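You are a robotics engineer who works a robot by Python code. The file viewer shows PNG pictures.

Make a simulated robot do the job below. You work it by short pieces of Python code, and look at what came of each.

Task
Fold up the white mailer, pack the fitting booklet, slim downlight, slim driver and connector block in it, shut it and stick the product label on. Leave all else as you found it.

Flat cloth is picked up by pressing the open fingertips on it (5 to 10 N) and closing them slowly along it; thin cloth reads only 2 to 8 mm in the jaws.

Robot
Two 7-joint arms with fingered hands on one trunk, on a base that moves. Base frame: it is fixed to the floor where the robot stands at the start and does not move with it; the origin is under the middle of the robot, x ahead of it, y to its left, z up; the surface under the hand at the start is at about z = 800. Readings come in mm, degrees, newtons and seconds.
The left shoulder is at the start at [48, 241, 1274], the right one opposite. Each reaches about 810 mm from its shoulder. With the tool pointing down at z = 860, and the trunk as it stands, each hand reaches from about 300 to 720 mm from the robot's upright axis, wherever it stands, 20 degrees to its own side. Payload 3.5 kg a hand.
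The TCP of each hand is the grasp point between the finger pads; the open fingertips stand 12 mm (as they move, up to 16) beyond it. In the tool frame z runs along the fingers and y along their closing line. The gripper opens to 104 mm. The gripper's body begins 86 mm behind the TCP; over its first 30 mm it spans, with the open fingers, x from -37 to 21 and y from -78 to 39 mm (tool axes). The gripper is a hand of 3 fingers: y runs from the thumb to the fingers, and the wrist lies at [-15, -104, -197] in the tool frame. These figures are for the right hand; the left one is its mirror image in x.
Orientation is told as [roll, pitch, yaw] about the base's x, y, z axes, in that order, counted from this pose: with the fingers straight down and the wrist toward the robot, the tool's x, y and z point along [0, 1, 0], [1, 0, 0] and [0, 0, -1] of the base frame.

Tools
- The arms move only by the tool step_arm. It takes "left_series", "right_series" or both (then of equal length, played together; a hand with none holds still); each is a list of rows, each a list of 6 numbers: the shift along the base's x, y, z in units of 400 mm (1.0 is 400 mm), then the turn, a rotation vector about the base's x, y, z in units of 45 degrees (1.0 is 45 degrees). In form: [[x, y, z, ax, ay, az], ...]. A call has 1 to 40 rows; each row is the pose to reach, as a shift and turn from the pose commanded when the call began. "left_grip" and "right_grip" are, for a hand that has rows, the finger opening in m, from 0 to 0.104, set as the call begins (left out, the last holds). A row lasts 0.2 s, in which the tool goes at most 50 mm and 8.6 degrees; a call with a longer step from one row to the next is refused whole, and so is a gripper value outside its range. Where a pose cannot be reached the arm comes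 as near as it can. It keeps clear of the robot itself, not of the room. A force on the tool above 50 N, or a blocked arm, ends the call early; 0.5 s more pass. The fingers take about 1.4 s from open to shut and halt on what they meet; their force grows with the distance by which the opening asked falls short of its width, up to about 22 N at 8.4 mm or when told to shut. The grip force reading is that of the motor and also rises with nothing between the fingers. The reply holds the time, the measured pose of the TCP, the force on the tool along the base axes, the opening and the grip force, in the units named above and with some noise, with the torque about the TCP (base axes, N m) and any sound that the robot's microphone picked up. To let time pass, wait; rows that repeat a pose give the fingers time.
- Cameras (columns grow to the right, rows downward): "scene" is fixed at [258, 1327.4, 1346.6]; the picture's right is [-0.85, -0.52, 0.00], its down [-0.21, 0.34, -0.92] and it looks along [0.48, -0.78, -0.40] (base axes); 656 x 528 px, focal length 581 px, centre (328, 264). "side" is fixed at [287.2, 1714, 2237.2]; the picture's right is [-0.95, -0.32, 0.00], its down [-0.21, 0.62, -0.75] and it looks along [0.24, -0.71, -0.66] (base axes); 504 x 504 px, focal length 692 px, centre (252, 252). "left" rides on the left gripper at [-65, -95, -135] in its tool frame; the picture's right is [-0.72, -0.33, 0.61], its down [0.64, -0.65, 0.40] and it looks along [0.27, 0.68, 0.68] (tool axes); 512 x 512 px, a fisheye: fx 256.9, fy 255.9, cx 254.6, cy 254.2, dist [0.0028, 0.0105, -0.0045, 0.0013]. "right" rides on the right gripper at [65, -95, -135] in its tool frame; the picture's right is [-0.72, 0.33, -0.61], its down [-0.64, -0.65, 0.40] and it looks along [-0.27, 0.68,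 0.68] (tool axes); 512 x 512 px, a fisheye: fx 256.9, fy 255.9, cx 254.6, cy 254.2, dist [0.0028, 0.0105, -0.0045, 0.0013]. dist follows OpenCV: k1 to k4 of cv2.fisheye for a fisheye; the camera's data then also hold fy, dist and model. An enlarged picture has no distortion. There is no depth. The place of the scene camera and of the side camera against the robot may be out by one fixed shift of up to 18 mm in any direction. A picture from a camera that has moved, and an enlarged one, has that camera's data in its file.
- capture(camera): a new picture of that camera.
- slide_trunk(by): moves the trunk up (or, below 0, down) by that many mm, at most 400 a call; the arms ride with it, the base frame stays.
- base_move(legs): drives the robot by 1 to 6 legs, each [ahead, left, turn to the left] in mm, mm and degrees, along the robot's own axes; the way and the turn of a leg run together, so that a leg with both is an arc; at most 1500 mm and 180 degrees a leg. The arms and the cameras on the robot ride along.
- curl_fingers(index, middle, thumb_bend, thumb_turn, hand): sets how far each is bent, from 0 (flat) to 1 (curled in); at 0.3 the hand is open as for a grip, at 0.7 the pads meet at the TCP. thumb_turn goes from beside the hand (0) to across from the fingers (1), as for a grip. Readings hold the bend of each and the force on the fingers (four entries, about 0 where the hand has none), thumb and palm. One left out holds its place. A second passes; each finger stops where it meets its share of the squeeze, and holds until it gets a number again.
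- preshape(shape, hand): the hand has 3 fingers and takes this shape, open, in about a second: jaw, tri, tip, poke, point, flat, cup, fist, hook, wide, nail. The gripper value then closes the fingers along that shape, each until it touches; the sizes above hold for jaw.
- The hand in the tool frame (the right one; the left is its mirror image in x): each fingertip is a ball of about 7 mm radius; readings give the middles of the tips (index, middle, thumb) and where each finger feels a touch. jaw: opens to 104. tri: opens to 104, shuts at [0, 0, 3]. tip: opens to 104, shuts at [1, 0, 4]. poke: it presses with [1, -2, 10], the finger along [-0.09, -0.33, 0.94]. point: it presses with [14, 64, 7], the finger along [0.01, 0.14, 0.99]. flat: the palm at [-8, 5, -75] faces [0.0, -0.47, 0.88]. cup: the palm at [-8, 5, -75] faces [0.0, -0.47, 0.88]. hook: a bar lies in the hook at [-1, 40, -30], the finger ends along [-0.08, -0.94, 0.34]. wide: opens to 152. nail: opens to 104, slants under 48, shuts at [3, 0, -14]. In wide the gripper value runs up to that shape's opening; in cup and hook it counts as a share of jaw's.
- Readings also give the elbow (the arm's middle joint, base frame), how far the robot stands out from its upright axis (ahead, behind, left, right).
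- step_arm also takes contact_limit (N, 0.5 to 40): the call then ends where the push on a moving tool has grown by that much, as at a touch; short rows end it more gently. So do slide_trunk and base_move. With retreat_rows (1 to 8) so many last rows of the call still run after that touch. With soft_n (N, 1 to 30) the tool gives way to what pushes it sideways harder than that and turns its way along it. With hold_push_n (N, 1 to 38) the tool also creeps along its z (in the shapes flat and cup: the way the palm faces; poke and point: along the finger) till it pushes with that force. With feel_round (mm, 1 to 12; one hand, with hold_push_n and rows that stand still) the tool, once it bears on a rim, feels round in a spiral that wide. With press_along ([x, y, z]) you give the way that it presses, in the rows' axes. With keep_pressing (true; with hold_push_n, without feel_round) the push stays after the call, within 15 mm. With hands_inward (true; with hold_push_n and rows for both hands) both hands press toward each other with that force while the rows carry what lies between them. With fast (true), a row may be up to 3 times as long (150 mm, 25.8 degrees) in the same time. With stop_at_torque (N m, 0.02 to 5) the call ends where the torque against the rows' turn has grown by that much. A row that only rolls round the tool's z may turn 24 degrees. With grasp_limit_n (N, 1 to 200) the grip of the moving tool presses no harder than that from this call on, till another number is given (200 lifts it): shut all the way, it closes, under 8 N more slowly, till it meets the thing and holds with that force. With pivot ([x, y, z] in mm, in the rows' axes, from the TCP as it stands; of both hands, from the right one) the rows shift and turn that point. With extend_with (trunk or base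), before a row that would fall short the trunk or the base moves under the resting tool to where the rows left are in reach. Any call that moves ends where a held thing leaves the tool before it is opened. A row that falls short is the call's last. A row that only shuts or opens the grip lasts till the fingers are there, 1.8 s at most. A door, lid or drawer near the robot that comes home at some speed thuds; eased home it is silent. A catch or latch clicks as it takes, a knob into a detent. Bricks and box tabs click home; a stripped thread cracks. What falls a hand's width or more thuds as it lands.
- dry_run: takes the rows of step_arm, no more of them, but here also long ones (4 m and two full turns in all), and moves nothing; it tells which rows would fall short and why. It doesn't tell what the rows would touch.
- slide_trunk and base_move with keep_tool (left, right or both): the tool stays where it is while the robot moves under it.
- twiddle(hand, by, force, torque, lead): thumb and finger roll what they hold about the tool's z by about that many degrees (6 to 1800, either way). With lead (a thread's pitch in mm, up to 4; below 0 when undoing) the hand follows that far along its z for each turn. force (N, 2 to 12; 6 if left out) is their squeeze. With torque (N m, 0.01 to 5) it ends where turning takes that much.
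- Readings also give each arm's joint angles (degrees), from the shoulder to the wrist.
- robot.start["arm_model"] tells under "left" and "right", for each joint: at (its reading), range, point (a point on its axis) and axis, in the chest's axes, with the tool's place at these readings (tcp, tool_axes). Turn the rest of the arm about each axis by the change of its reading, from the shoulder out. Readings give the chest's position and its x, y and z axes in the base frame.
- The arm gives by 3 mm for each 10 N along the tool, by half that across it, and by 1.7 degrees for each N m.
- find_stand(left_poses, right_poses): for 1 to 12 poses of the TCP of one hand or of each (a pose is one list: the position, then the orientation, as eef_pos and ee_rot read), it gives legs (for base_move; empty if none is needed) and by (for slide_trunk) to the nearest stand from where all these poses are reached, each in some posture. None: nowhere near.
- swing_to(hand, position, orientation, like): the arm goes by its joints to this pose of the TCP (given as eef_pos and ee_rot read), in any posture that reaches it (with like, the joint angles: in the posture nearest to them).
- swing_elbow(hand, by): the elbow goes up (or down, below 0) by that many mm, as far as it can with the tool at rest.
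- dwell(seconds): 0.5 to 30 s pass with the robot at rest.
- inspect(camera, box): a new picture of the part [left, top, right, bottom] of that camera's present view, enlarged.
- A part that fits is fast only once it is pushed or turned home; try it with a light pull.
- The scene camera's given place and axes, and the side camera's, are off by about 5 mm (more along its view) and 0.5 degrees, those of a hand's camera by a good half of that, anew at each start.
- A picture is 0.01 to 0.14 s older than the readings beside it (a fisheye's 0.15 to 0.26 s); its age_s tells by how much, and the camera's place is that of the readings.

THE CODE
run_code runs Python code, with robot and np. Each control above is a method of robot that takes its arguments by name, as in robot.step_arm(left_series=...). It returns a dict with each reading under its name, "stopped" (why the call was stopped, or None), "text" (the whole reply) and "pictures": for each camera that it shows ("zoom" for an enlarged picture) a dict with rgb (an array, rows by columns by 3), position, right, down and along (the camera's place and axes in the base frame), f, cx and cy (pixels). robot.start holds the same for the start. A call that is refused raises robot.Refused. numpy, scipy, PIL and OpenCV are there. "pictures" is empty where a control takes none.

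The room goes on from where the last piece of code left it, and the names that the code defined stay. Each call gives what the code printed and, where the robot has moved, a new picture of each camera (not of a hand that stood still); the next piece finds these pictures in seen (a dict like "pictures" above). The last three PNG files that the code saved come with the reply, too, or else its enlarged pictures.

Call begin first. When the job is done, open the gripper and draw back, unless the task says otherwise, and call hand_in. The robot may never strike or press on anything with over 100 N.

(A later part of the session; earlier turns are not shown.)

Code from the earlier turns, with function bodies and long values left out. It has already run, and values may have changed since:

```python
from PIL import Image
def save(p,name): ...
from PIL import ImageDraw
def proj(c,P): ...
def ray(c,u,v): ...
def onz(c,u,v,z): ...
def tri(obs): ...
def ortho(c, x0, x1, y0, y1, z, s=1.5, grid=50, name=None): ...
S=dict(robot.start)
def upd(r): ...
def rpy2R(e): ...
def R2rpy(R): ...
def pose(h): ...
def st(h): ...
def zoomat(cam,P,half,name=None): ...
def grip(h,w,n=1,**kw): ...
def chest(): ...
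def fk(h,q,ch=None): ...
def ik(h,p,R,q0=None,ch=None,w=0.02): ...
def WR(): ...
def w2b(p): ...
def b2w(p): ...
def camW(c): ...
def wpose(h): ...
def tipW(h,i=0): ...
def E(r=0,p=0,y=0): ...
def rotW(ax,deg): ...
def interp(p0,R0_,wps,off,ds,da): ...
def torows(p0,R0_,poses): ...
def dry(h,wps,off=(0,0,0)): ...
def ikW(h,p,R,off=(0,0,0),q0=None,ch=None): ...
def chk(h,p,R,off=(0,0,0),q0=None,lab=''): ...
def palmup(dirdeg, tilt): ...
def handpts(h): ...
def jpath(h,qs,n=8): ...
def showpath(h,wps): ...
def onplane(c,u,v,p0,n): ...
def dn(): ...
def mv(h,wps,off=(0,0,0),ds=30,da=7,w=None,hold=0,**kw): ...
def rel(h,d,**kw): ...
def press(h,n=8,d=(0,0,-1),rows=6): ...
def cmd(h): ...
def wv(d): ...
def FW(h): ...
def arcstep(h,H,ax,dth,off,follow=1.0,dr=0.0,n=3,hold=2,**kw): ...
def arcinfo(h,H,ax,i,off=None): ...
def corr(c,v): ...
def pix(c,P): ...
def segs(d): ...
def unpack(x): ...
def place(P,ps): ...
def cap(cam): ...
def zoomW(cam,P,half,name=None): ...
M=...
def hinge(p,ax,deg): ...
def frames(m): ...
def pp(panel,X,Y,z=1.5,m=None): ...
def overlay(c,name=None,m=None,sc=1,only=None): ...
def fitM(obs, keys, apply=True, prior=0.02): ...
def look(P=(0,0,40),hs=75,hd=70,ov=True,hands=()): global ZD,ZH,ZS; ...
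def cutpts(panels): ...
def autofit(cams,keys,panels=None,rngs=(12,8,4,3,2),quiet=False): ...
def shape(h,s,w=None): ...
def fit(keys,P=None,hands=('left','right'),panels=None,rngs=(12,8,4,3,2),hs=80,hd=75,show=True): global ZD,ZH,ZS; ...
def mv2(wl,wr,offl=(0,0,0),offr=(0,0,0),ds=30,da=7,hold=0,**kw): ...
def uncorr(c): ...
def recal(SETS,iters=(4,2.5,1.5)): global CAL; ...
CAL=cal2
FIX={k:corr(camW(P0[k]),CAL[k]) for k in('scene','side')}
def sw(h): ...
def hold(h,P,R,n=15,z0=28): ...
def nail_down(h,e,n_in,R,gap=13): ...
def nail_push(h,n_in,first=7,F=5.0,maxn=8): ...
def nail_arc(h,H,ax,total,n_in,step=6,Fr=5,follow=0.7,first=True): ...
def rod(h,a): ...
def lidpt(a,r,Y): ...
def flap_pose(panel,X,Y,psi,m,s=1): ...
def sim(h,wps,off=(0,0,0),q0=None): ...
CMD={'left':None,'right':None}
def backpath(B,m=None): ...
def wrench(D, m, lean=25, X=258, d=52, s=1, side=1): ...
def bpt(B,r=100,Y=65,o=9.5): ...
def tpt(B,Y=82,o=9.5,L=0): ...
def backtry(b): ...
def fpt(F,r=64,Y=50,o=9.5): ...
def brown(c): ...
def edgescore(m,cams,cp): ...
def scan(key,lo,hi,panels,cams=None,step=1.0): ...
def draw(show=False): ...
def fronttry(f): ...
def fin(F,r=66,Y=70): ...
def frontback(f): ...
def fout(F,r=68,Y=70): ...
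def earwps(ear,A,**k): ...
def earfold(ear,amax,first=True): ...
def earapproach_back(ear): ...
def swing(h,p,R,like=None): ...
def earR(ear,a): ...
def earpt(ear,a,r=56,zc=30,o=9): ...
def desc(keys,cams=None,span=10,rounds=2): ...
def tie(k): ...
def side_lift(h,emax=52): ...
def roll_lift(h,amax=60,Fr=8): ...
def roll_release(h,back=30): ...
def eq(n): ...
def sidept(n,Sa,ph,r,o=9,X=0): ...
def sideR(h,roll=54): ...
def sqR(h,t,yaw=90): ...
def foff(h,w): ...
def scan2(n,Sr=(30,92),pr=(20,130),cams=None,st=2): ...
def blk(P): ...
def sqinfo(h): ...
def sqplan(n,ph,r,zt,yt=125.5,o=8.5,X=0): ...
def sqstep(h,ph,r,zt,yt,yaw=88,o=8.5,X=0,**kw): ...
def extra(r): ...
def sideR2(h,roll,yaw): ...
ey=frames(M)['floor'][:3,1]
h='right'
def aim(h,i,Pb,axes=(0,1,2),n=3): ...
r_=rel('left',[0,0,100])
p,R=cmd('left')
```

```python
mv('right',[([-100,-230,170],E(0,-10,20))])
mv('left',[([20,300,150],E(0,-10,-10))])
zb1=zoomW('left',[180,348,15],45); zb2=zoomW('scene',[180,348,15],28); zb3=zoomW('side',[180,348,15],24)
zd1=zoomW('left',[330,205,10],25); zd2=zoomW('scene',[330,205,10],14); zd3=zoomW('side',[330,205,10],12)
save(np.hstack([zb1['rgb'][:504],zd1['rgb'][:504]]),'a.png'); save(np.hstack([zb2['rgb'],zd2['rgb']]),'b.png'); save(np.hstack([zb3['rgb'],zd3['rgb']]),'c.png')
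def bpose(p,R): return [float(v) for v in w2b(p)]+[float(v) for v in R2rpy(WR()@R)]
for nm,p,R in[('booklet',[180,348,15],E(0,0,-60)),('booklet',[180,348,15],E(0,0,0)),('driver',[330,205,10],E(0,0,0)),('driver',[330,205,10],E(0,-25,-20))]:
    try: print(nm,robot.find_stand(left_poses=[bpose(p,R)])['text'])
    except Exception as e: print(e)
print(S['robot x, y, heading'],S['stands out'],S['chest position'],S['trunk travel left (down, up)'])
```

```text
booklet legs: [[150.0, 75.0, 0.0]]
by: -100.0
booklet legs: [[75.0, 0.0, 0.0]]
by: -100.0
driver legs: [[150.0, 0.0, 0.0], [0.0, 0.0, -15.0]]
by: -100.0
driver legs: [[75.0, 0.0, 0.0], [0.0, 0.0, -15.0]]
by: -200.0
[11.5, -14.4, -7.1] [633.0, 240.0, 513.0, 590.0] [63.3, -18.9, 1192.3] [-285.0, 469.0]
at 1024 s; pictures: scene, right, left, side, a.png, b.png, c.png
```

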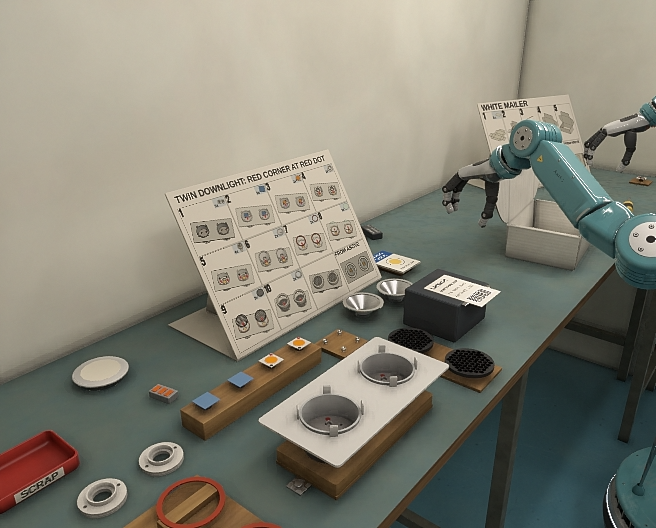

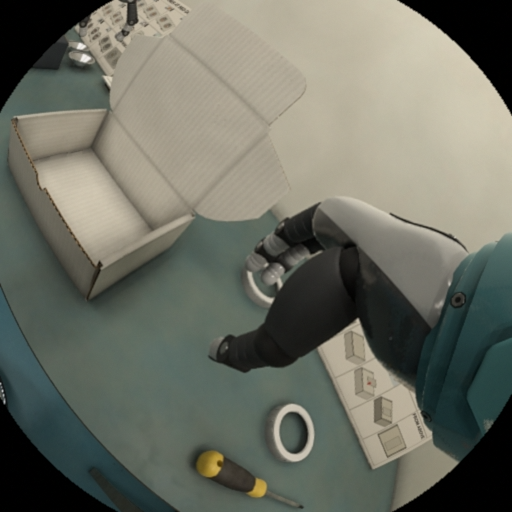

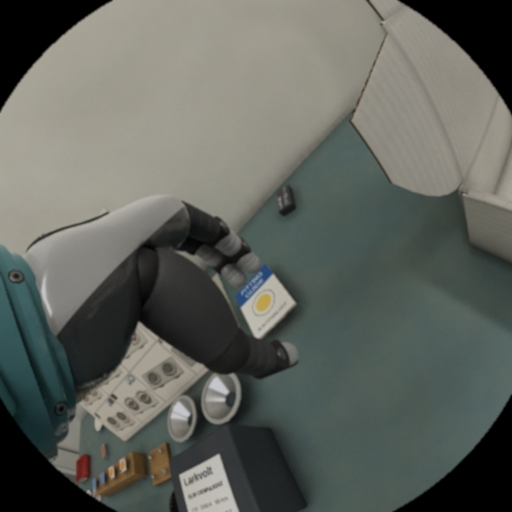

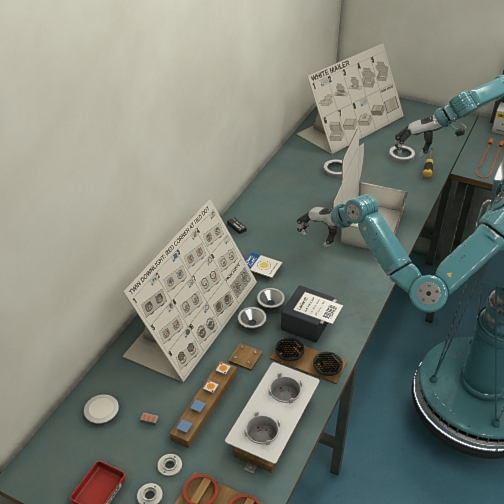

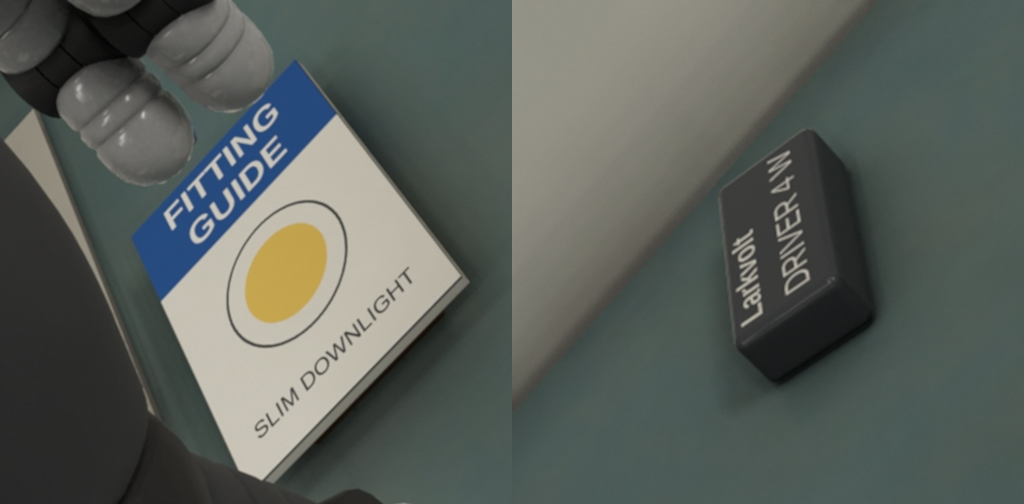

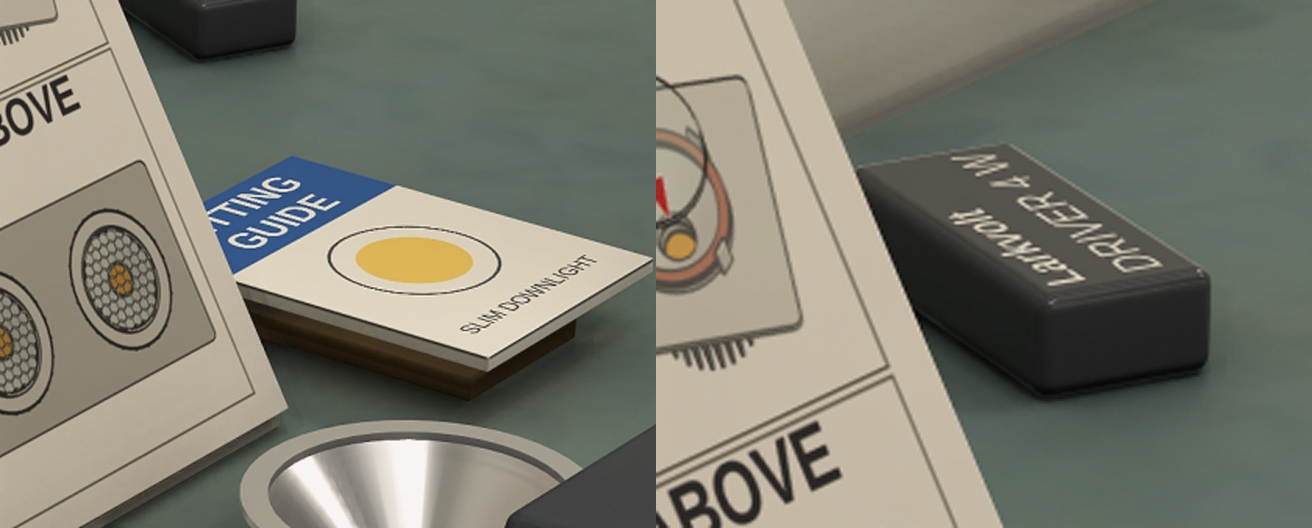

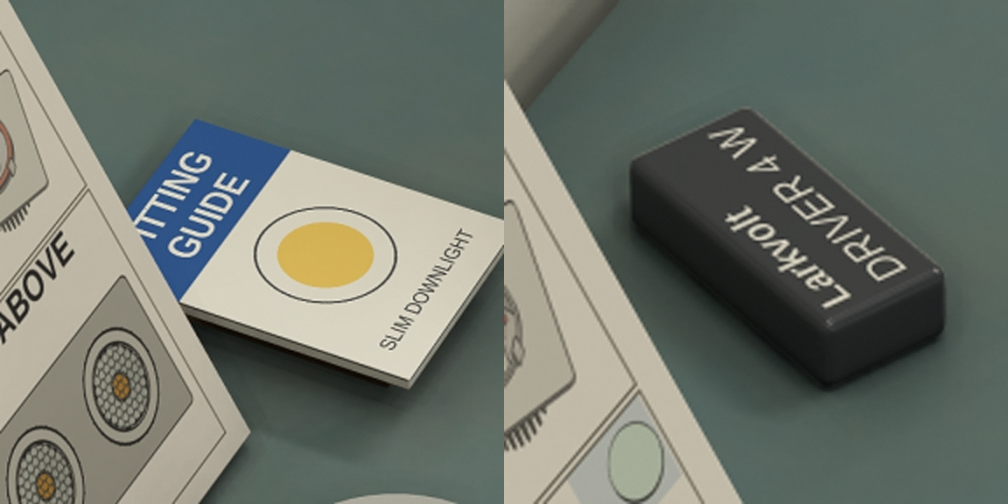

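```python
for nm,o in[('far right',[(zb1,296,60),(zb2,292,156),(zb3,195,120)]),('near right',[(zb1,463,279),(zb2,654,257)]),('near left',[(zb1,262,484),(zb2,488,358),(zb3,410,380)]),('near left bot',[(zb2,488,372),(zb3,409,390)]),('card corner',[(zb2,287,408),(zb3,250,432)]),('pad',[(zb2,468,400)]*1+[(zb2,468,400)])][:-1]:
    p,e=tri(o); print(nm,p.round(1),np.round(e,1))
print('pad',onz(zb2,468,400,0),onz(zb2,577,338,0))
print('far left',onz(zb1,133,236,17))
D=[]
for o in[[(zd1,296,130),(zd2,351,144),(zd3,244,108)],[(zd1,210,190),(zd2,204,167),(zd3,128,162)],[(zd1,226,342),(zd2,396,301),(zd3,324,330)],[(zd1,324,280),(zd2,552,272),(zd3,436,270)]]:
    p,e=tri(o); print(p.round(1),np.round(e,1)); D.append(p)
D=np.array(D); print(D.mean(0),np.linalg.norm(D[0]-D[1]),np.linalg.norm(D[1]-D[2]),np.degrees(np.arctan2(*(D[0]+D[1]-D[2]-D[3])[[1,0]])))
sc=FIX['scene']; sd=FIX['side']
for nm,a,b in[('card top right',(329,150),(211,200)),('card top left',(165,193),(122,291)),('card bot left',(237,360),(183,380))]:
    p,e=tri([(sc,*a),(sd,*b)]); print(nm,p.round(0),np.round(e,1))
z=robot.inspect(camera='side',box=[344,250,504,480])['pictures']['zoom']; save(z,'a.png')
```

```text
far right [220.9 306.3  19.8] [0.7 0.7 0.3]
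near right [116.1 306.4  20.6] [0.8 0.8]
near left [118.2 376.6  18.2] [0.5 0.9 0.6]
near left bot [116.5 380.1  17.3] [0.2 0.2]
card corner [154.  406.    6.8] [0. 0.]
pad [131.30445262 363.68432064   0.        ] [129.99948908 317.34706395   0.        ]
far left [223.65193913 380.07741072  17.        ]
[351.2 171.4  16.9] [1.2 1.2 0. ]
[363.9 196.5  16.9] [0.9 1.4 1. ]
[304.1 226.3  16.9] [0.4 0.9 0.8]
[291.9 200.4  16.8] [1.3 1.  0.5]
[327.76699752 198.63296133  16.87270046] 28.150183836758544 66.9003998658832 -26.307051911520645
card top right [298. 409. 265.] [0.4 0.4]
card top left [313. 819. 263.] [1.5 1.5]
card bot left [167. 815.  -1.] [1.5 1.5]
at 1024 s; pictures: a.png
```

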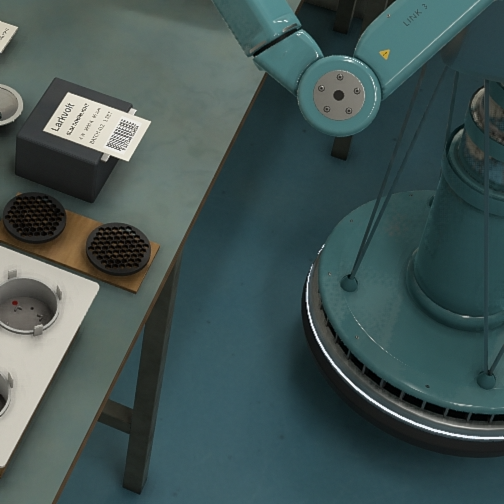

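```python
sd=cap('side'); sc=cap('scene')
def zfull(cam,box):
    z=robot.inspect(camera=cam,box=[int(v) for v in box])['pictures']['zoom']; z=corr(camW(z),CAL[cam]); z['cam']=cam; return z
z=zfull('side',[344,250,504,480]); print(z['rgb'].shape)
for nm,u,v in[('leg a',124,490),('leg b',140,493),('leg c',147,480),('far leg',346,159),('far leg2',333,156)]: print(nm,onz(z,u,v,-800).round(0))
print('base rim',[onz(z,u,v,-690).round(0).tolist() for u,v in[(303,300),(380,420),(480,450)]])
print('bench edge',onz(z,183,250,0).round(0),onz(z,55,500,0).round(0))
za=zfull('scene',[55,330,205,420]); zb=zfull('side',[70,375,180,445])
save(za,'a.png'); save(zb,'b.png')
print('scene leg',onz(sc,497,515,-800))
```

```text
(504, 504, 3)
leg a [-155.  417. -800.]
leg b [-180.  411. -800.]
leg c [-182.  383. -800.]
far leg [-280. -469. -800.]
far leg2 [-255. -465. -800.]
base rim [[-314.0, 1.0, -690.0], [-495.0, 179.0, -690.0], [-652.0, 162.0, -690.0]]
bench edge [-219.  561.    0.] [-215.  937.    0.]
scene leg [ -65.2689758    92.96840305 -800.        ]
at 1024 s; pictures: a.png, b.png
```

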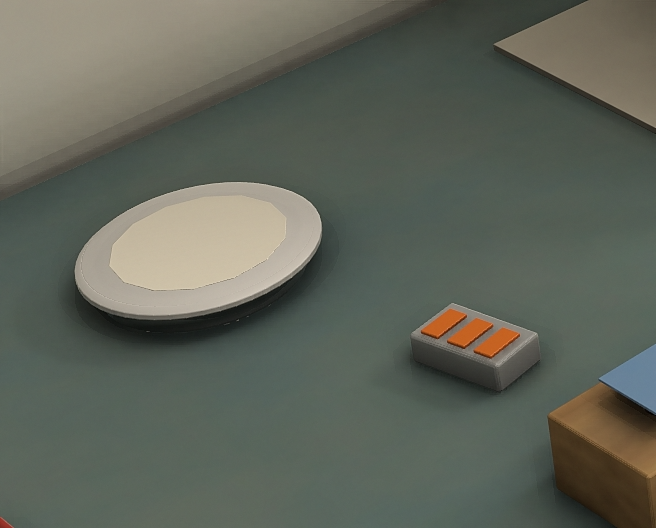

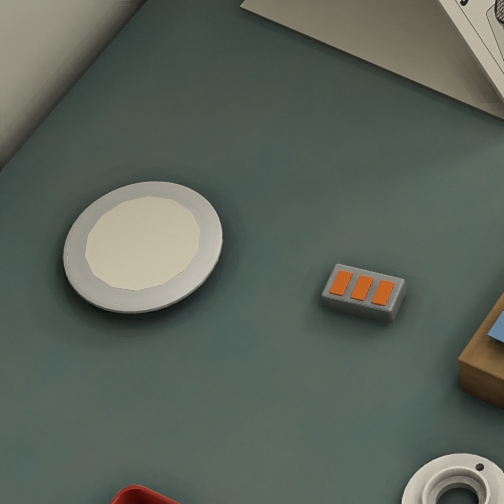

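```python
mv('left',[([-100,220,260],E(0,-10,-35))],w=88); sw('left')
sim('right',[([-200,-380,230],E(0,-15,10)),([-260,-450,260],E(0,-15,0))])
mv('right',[([-180,-350,230],E(0,-15,10)),([-250,-450,260],E(0,-15,0))]); sw('right')
def robW():
    x,y,hd=S['robot x, y, heading']; return b2w([x,y,800])[:2],hd+7.5
def drive_to(X,Y,hdW=0.0,**kw):
    p,hd=robW(); d=rotW([0,0,1],-hd)[:2,:2]@(np.array([X,Y])-p)
    r=upd(robot.base_move(legs=[[float(d[0]),float(d[1]),float(hdW-hd)]],**kw)); CMD['left']=CMD['right']=None
    print('stop' ,r['stopped'],extra(r),robW(),'chest',b2w(S['chest position']).round(0)); return r
def trunk(by,**kw):
    r=upd(robot.slide_trunk(by=by,**kw)); CMD['left']=CMD['right']=None
    print('stop',r['stopped'],extra(r),'chest',b2w(S['chest position']).round(0),np.round(S['chest axes'][2],3),S['trunk travel left (down, up)']); return r
print(robW())
drive_to(-448,150)
trunk(-60); sw('left'); sw('right')
```

```text
left [-97.5, 222.1, 258.2] rpy [0.5, -10.0, -35.0] F [0.0, 0.5, -0.2] w 87.9 tips [[-59.8, 188.4, 263.1], [-50.0, 201.5, 263.3], [-137.9, 251.5, 246.8]] ff [0.0, 0.1, 0.1, 0.1] q [44, 48, -10, 132, 67, -91, 15] elb [-333.0, 463.0, 238.0]
[-200 -380  230] [ -0. -15.  10.] err 6.6 2.8 q [ 86. 122. -80. 143.  82. -34.  17.] elb [-606. -513.  420.] wr [-338. -436.  396.]
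[-260 -450  260] [  0. -15.   0.] err 1.3 0.5 q [ 92. 141. -79. 143.  96. -39.   4.] elb [-690. -454.  415.] wr [-411. -468.  424.]
  >> right hand out of reach, approached as far as the arm can: row 3 (row 3: joint 4 at its end (1 is at the shoulder); short by 24.0 mm and 2.0 degrees)
right [-126.9, -269.9, 192.1] rpy [0.0, -11.8, 16.6] F [-0.4, 0.5, 0.0] w 59.1 tips [[-93.4, -253.4, 195.0], [-88.1, -270.6, 195.5], [-161.4, -280.6, 181.6]] ff [0.0, 0.0, 0.0, 0.0] q [76, 88, -74, 144, 47, -52, 54] elb [-438.0, -544.0, 378.0]
(array([-549.78726867,   -3.18892037]), 0.40000000000000036)
stop None [] (array([-444.72769451,  150.33754601]), -0.5) chest [-394.  149.  390.]
stop None [] chest [-373.  148.  331.] [ 0.193 -0.027  0.981] [-224.0, 530.0]
left [6.4, 365.7, 199.2] rpy [0.3, -9.9, -35.6] F [0.7, -0.4, 0.7] w 87.9 tips [[43.8, 331.6, 204.1], [53.7, 344.6, 204.1], [-33.7, 395.5, 187.8]] ff [0.0, 0.0, 0.1, 0.1] q [49, 60, -16, 136, 72, -80, 21] elb [-233.0, 642.0, 221.0]
right [-17.8, -127.5, 111.7] rpy [1.0, -9.0, 15.8] F [0.6, -0.3, 1.0] w 59.1 tips [[16.0, -111.4, 112.9], [21.1, -128.7, 113.1], [-52.9, -137.8, 103.0]] ff [0.1, 0.0, 0.0, 0.0] q [46, 87, -44, 144, 47, -53, 52] elb [-325.0, -393.0, 314.0]
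at 1030 s; pictures: scene, right, left, side
```

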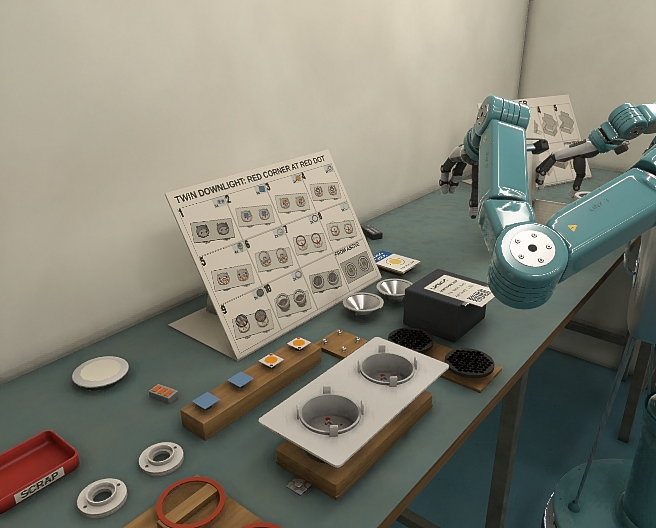

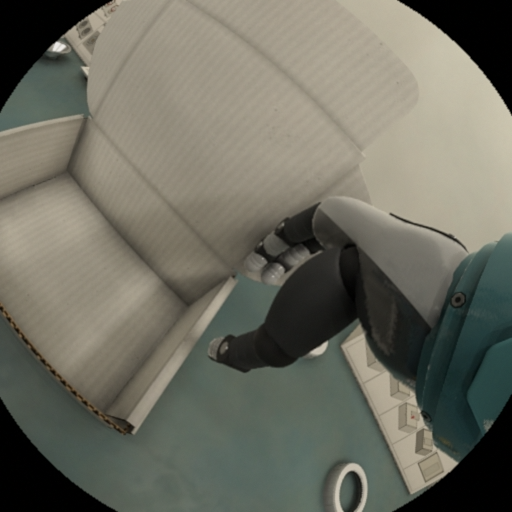

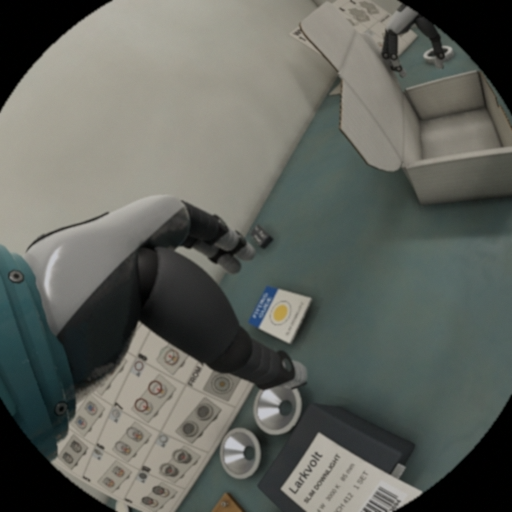

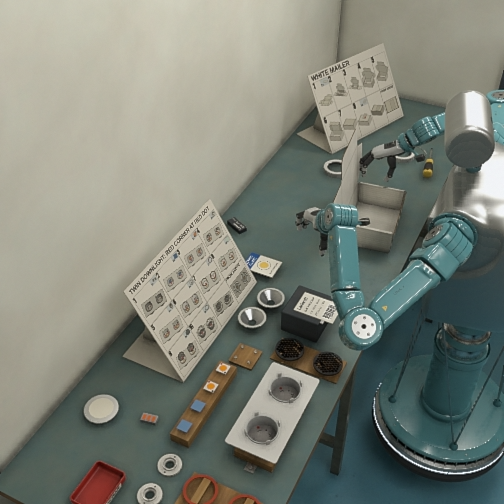

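```python
class Short(Exception): pass
def mvs(h,wps,**kw):
    r=mv(h,wps,**kw)
    if r['stopped'] or 'short by' in r['text']: raise Short(str(r['stopped']))
    return r
mvs('right',[([-35,-220,135],E(0,-10,15)),([-50,-420,190],E(0,-10,-15))]); sw('right')
fit(['x','y','yaw'],P=(-60,0,60),hs=70,hd=60,panels=['SR','SL','F','DL','DR','T'],rngs=(6,4,3,2),hands=('left',))
Rb=E(0,0,-90)
sim('left',[([100,342,160],E(0,0,-70)),([152,342,90],Rb),([152,342,18],Rb),([100,342,160],Rb),([-60,200,170],Rb),([-70,-40,150],E(0,0,-84)),([-70,-40,15],E(0,0,-84))])
```

```text
right [-50.5, -419.6, 189.9] rpy [0.1, -10.0, -14.7] F [-0.4, 0.8, 0.2] w 59.1 tips [[-13.2, -422.9, 191.6], [-17.6, -440.4, 192.2], [-85.8, -410.7, 180.5]] ff [0.0, 0.0, 0.0, 0.1] q [45, 128, -55, 117, 96, -18, 22] elb [-440.0, -343.0, 475.0]
{'x': -62.2, 'y': -6.3, 'yaw': 7.0} [7, 34, 59] med 0.41
[100 342 160] [  0.   0. -70.] err 0.0 0.0 q [ 68.  37. -31.  95.  82. -93. -28.] elb [-129.  558.  208.] wr [ 78. 445. 357.]
[152 342  90] [  0.   0. -90.] err 0.0 0.0 q [ 73.  27. -36.  64.  83. -95. -65.] elb [-96. 507. 213.] wr [167. 446. 287.]
[152 342  18] [  0.   0. -90.] err 0.0 0.0 q [ 67.  25. -38.  59.  81. -89. -72.] elb [-106.  500.  187.] wr [167. 446. 215.]
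[100 342 160] [  0.   0. -90.] err 0.0 0.0 q [  73.   33.  -33.   83.   89. -101.  -49.] elb [-111.  540.  220.] wr [115. 446. 357.]
[-60 200 170] [  0.   0. -90.] err 0.0 0.0 q [ 65.  26. -38. 125.  83. -97.  -8.] elb [-111.  501.  179.] wr [-45. 304. 367.]
[-70 -40 150] [  0.   0. -84.] err 0.0 0.0 q [ 74. -11. -60.  96.  57. -87.   5.] elb [-88. 304. 202.] wr [-66.  65. 347.]
[-70 -40  15] [  0.   0. -84.] err 0.0 0.0 q [ 61.  -6. -70.  92.  48. -72.  -1.] elb [-121.  330.  138.] wr [-66.  65. 212.]
at 1032 s; pictures: scene, right, side, a.png, b.png, c.png
```

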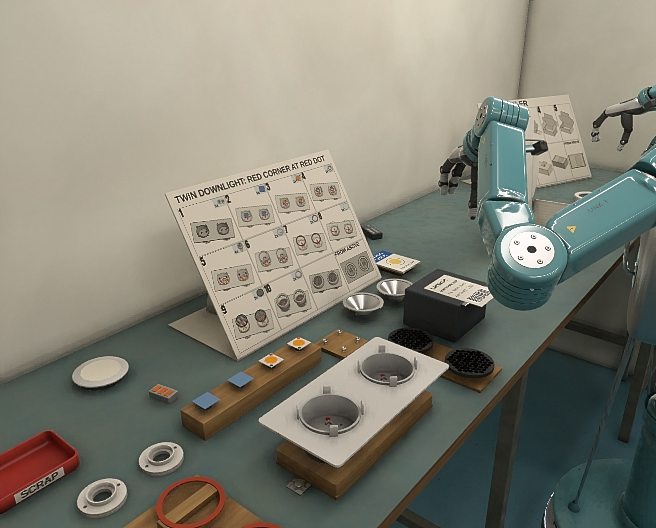

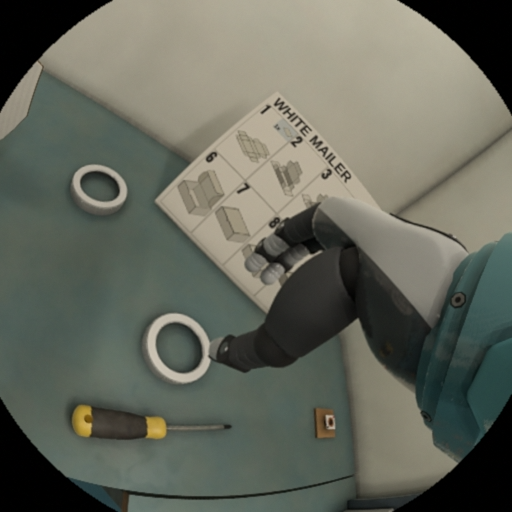

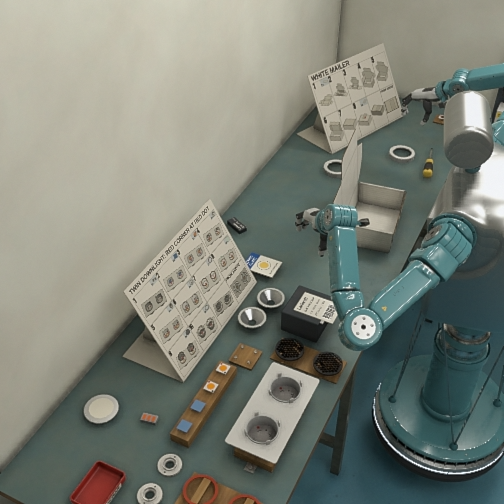

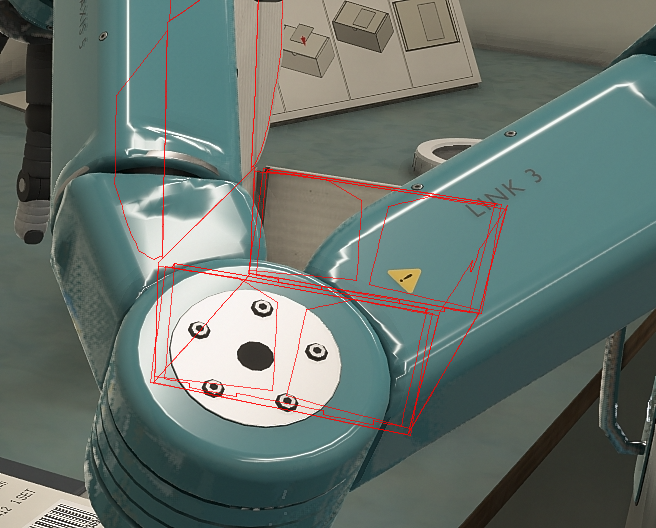

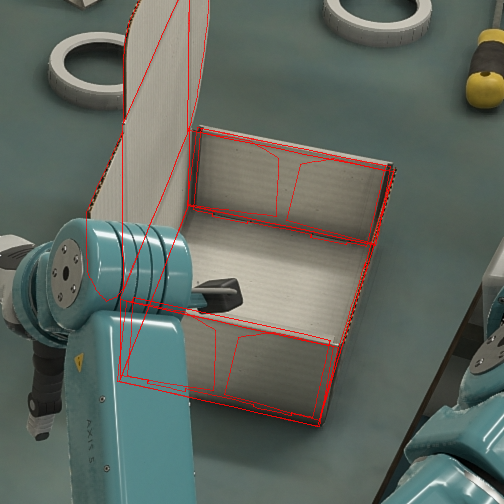

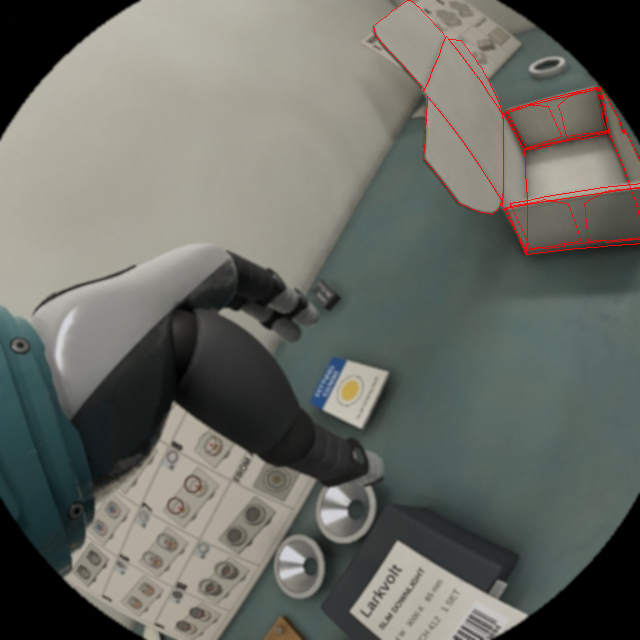

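```python
h='left'
mvs(h,[([90,335,160],E(0,0,-70)),([148,341,85],Rb)],w=88); sw(h)
c=cap(h)
def drawpts(c,polys,name=None,sc=1,col=(255,0,0)):
    im=Image.fromarray(c['rgb']); im=im.resize((int(im.width*sc),int(im.height*sc)),Image.BICUBIC); d=ImageDraw.Draw(im)
    for Q in polys:
        Q=np.array(Q,float)
        if len(Q)==1:
            u,v=(pix(c,Q)[0]+.5)*sc; d.ellipse([u-2,v-2,u+2,v+2],outline=(0,255,0)); continue
        Q=np.concatenate([np.linspace(a,b,8) for a,b in zip(Q,np.roll(Q,-1,0))]); uv=(pix(c,Q)+.5)*sc
        d.line([tuple(p) for p in uv],fill=col)
    if name: im.save(name)
    return np.array(im)
BK=[[221,306.4,19.5],[116.3,306.4,19.5],[116.8,379.5,19.5],[221.5,379.5,19.5]]
z=zoomW(h,[160,345,20],110); drawpts(z,[BK],'a.png',1.3)
z=zoomW('scene',[160,360,50],40); drawpts(z,[BK]+[[tipW(h,i)] for i in range(3)],'b.png')
```

```text
left [150.1, 339.2, 85.1] rpy [-0.2, -0.1, -90.2] F [0.3, 0.3, 0.0] w 87.9 tips [[143.9, 288.9, 81.4], [160.3, 288.4, 81.3], [151.2, 390.4, 82.4]] ff [0.0, 0.0, 0.0, 0.0] q [73, 28, -40, 64, 85, -93, -64] elb [-97.0, 514.0, 218.0]
at 1035 s; pictures: scene, left, side, a.png, b.png
```

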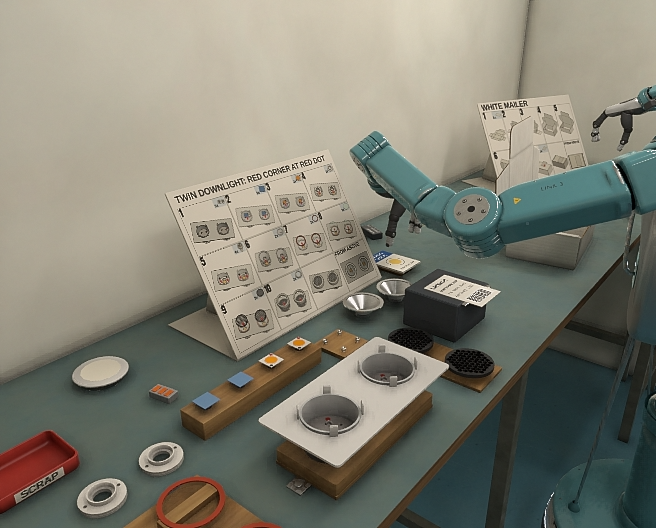

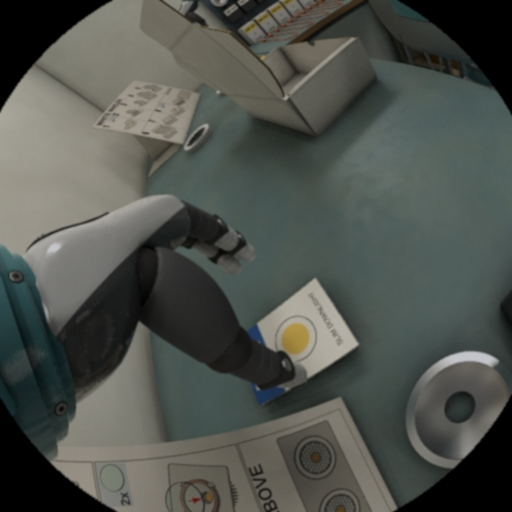

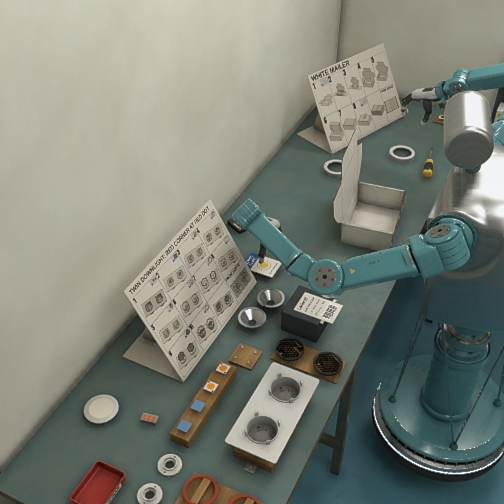

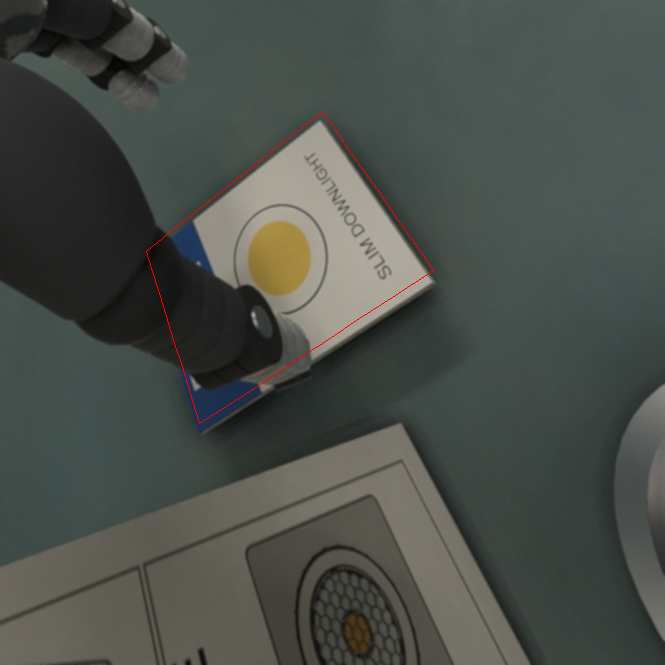

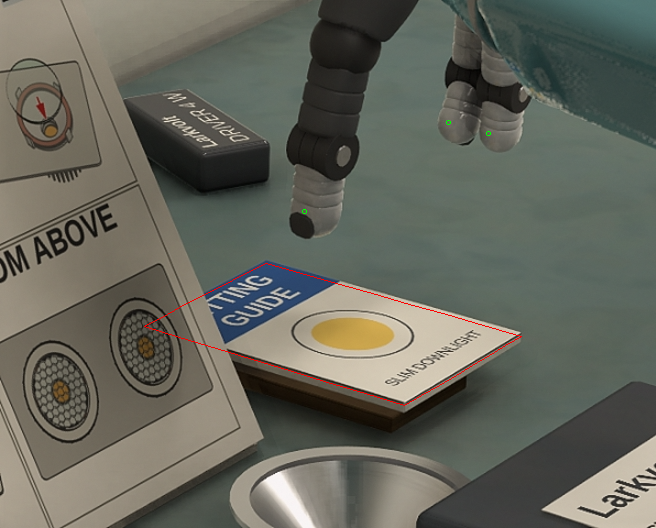

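```python
mvs(h,[([149,343.5,45],Rb)],ds=15)
r_=mv(h,[([149,343.5,20.3],Rb)],ds=3,contact_limit=2,hold=1); sw(h)
if r_['stopped'] is None:
    r_=rel(h,[0,0,0],w=60,hold=8,grasp_limit_n=9); sw(h); print(S.get('left_touch'))
z=zoomW(h,[160,345,20],110); drawpts(z,[BK],'a.png',1.3)
z=zoomW('scene',[160,360,30],30,'b.png')
```

```text
left [146.7, 344.9, 20.8] rpy [-0.1, 0.0, -90.0] F [0.1, -0.1, -0.6] w 87.9 tips [[140.7, 294.6, 17.0], [157.1, 294.1, 16.9], [147.6, 396.1, 18.2]] ff [0.0, 0.0, 0.1, 0.0] q [68, 28, -40, 61, 83, -88, -70] elb [-108.0, 510.0, 190.0]
left [146.6, 344.9, 20.8] rpy [-0.1, 0.0, -90.0] F [-0.6, -0.6, -0.4] w 70.5 tips [[141.5, 302.8, 16.4], [157.9, 303.0, 16.8], [145.9, 388.9, 17.3]] ff [5.2, 2.6, 7.9, 0.1] q [68, 28, -40, 61, 83, -88, -70] elb [-108.0, 510.0, 190.0]
[[-6.4, 36.7, 3.7], [11.3, 36.7, 4.2], [0.2, -37.1, 3.2]]
at 1041 s; pictures: scene, left, side, a.png, b.png
```

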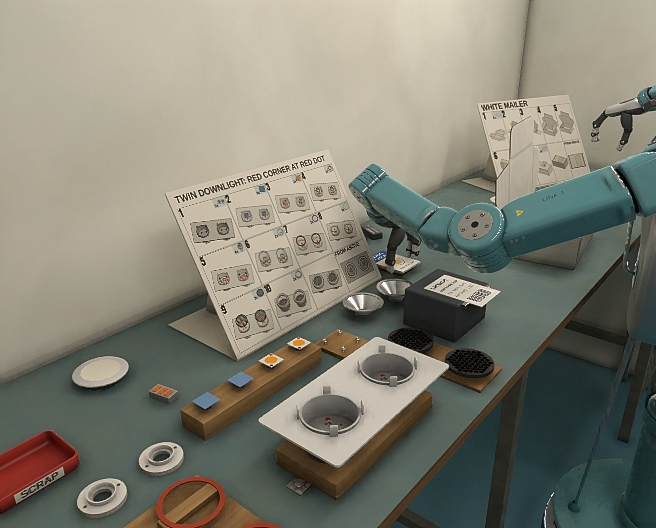

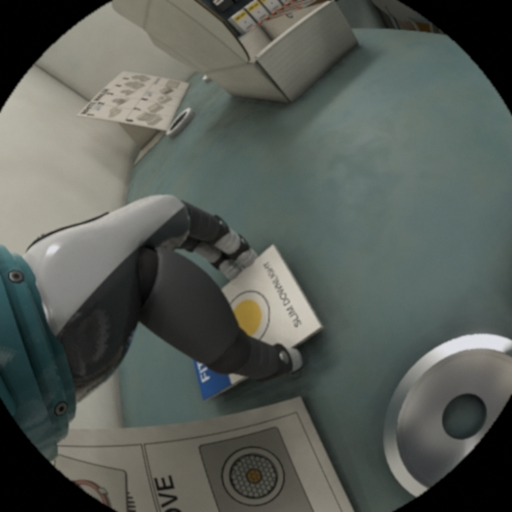

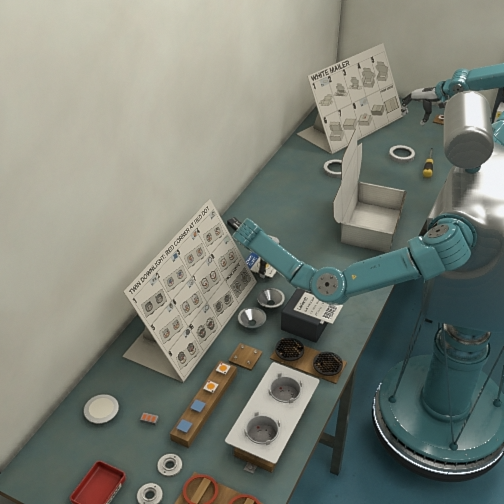

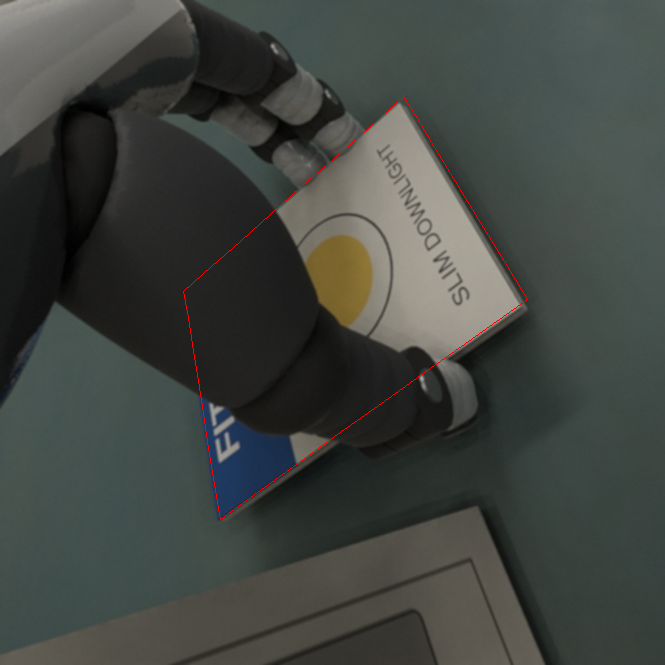

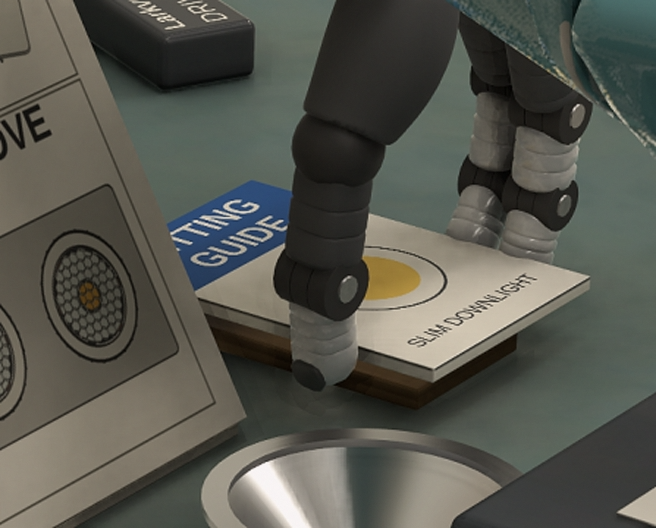

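```python
r_=rel(h,[0,0,0],w=60,hold=3,grasp_limit_n=13); sw(h)
mvs(h,[([147,344,45],Rb)],ds=5,hold=2); sw(h)
z=zoomW('scene',[160,350,45],30,'b.png')
mvs(h,[([135,325,110],Rb)],ds=15,hold=1); sw(h)
z=zoomW('scene',[150,325,110],35,'a.png')
```

```text
left [146.6, 344.9, 20.8] rpy [-0.1, 0.0, -90.0] F [0.0, 0.6, -0.4] w 68.8 tips [[141.1, 303.4, 16.7], [157.6, 302.7, 17.8], [147.1, 386.0, 17.3]] ff [8.4, 3.8, 12.3, 0.0] q [68, 28, -40, 61, 83, -88, -70] elb [-108.0, 510.0, 190.0]
left [147.6, 344.1, 44.8] rpy [-0.1, 0.0, -90.0] F [-0.1, 1.1, -0.2] w 68.8 tips [[142.1, 302.6, 40.7], [158.6, 301.9, 41.8], [148.1, 385.2, 41.3]] ff [8.4, 3.8, 12.3, 0.1] q [69, 28, -40, 63, 84, -90, -68] elb [-106.0, 511.0, 199.0]
left [135.9, 324.1, 109.7] rpy [-0.1, 0.0, -90.0] F [0.2, 0.2, -0.2] w 68.8 tips [[130.4, 282.6, 105.6], [146.9, 281.9, 106.7], [136.4, 365.2, 106.2]] ff [8.5, 4.0, 12.3, 0.0] q [73, 29, -38, 72, 85, -95, -58] elb [-101.0, 519.0, 217.0]
at 1044 s; pictures: scene, left, side, b.png, a.png
```

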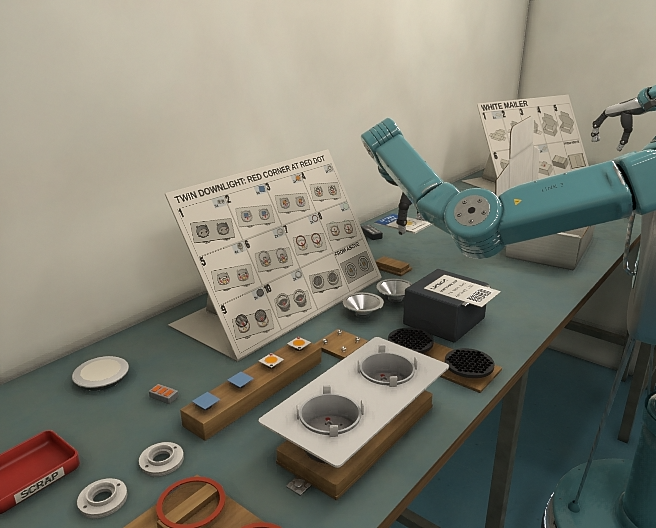

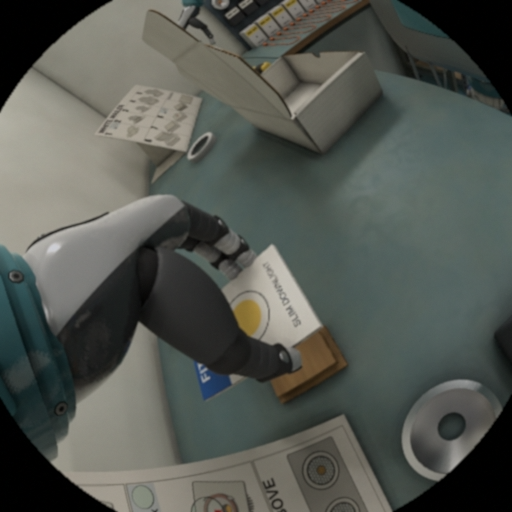

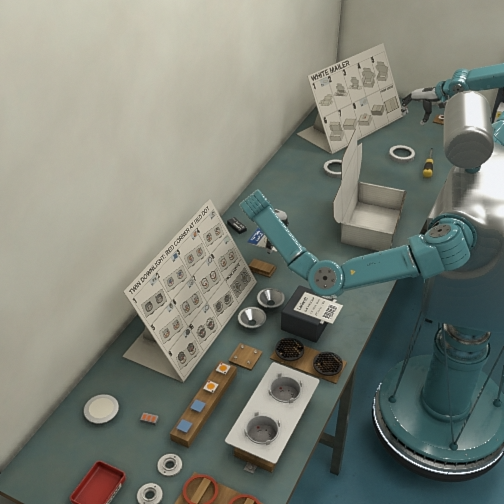

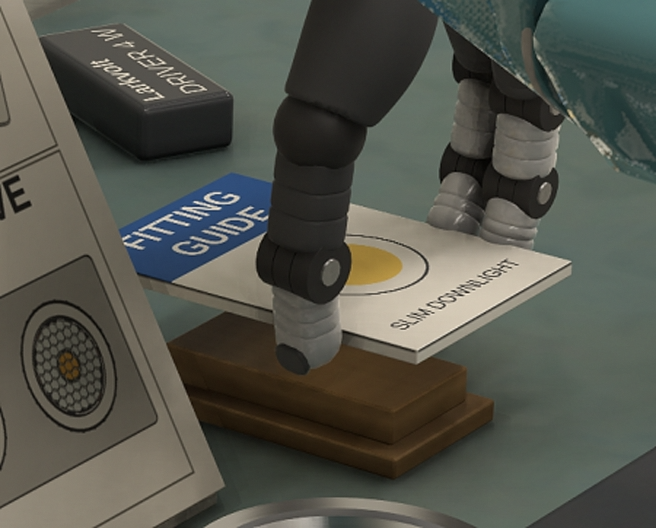

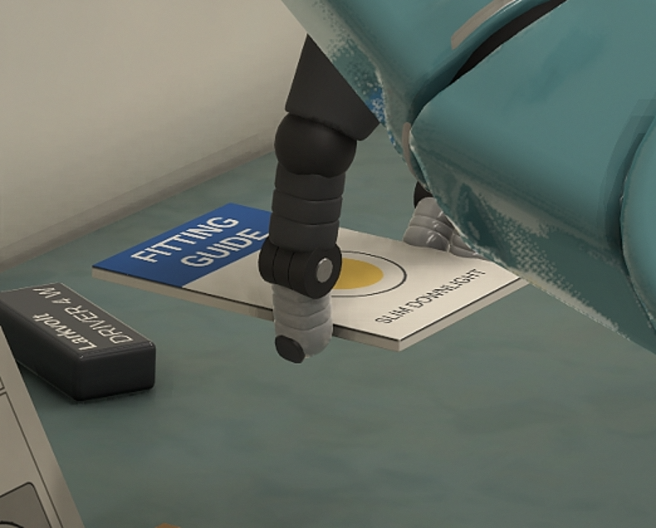

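```python
M.update(x=-64,y=-6.5,yaw=6.7)
Rq=E(0,0,-90+M['yaw'])
mvs(h,[([-20,310,130],E(0,0,-88)),(pp('floor',-22,250,130),Rq),(pp('floor',-18,-33,125),Rq)],ds=25); sw(h)
fit(['x','y','yaw'],P=(-60,0,60),hs=70,hd=60,panels=['SR','SL','F','DL','DR','T'],rngs=(6,4,3,2),hands=('left',))
```

```text
left [-78.3, -41.5, 126.2] rpy [0.1, -0.1, -83.5] F [0.7, -0.3, -1.0] w 68.8 tips [[-79.2, -83.6, 121.9], [-63.2, -81.6, 122.0], [-82.4, -0.6, 122.6]] ff [8.2, 4.0, 12.2, 0.1] q [79, -6, -71, 98, 61, -77, 12] elb [-75.0, 326.0, 219.0]
{'x': -60.2, 'y': -10.4, 'yaw': 7.7} [8, 24, 0] med 0.13
at 1050 s; pictures: scene, left, side, a.png, b.png, c.png
```

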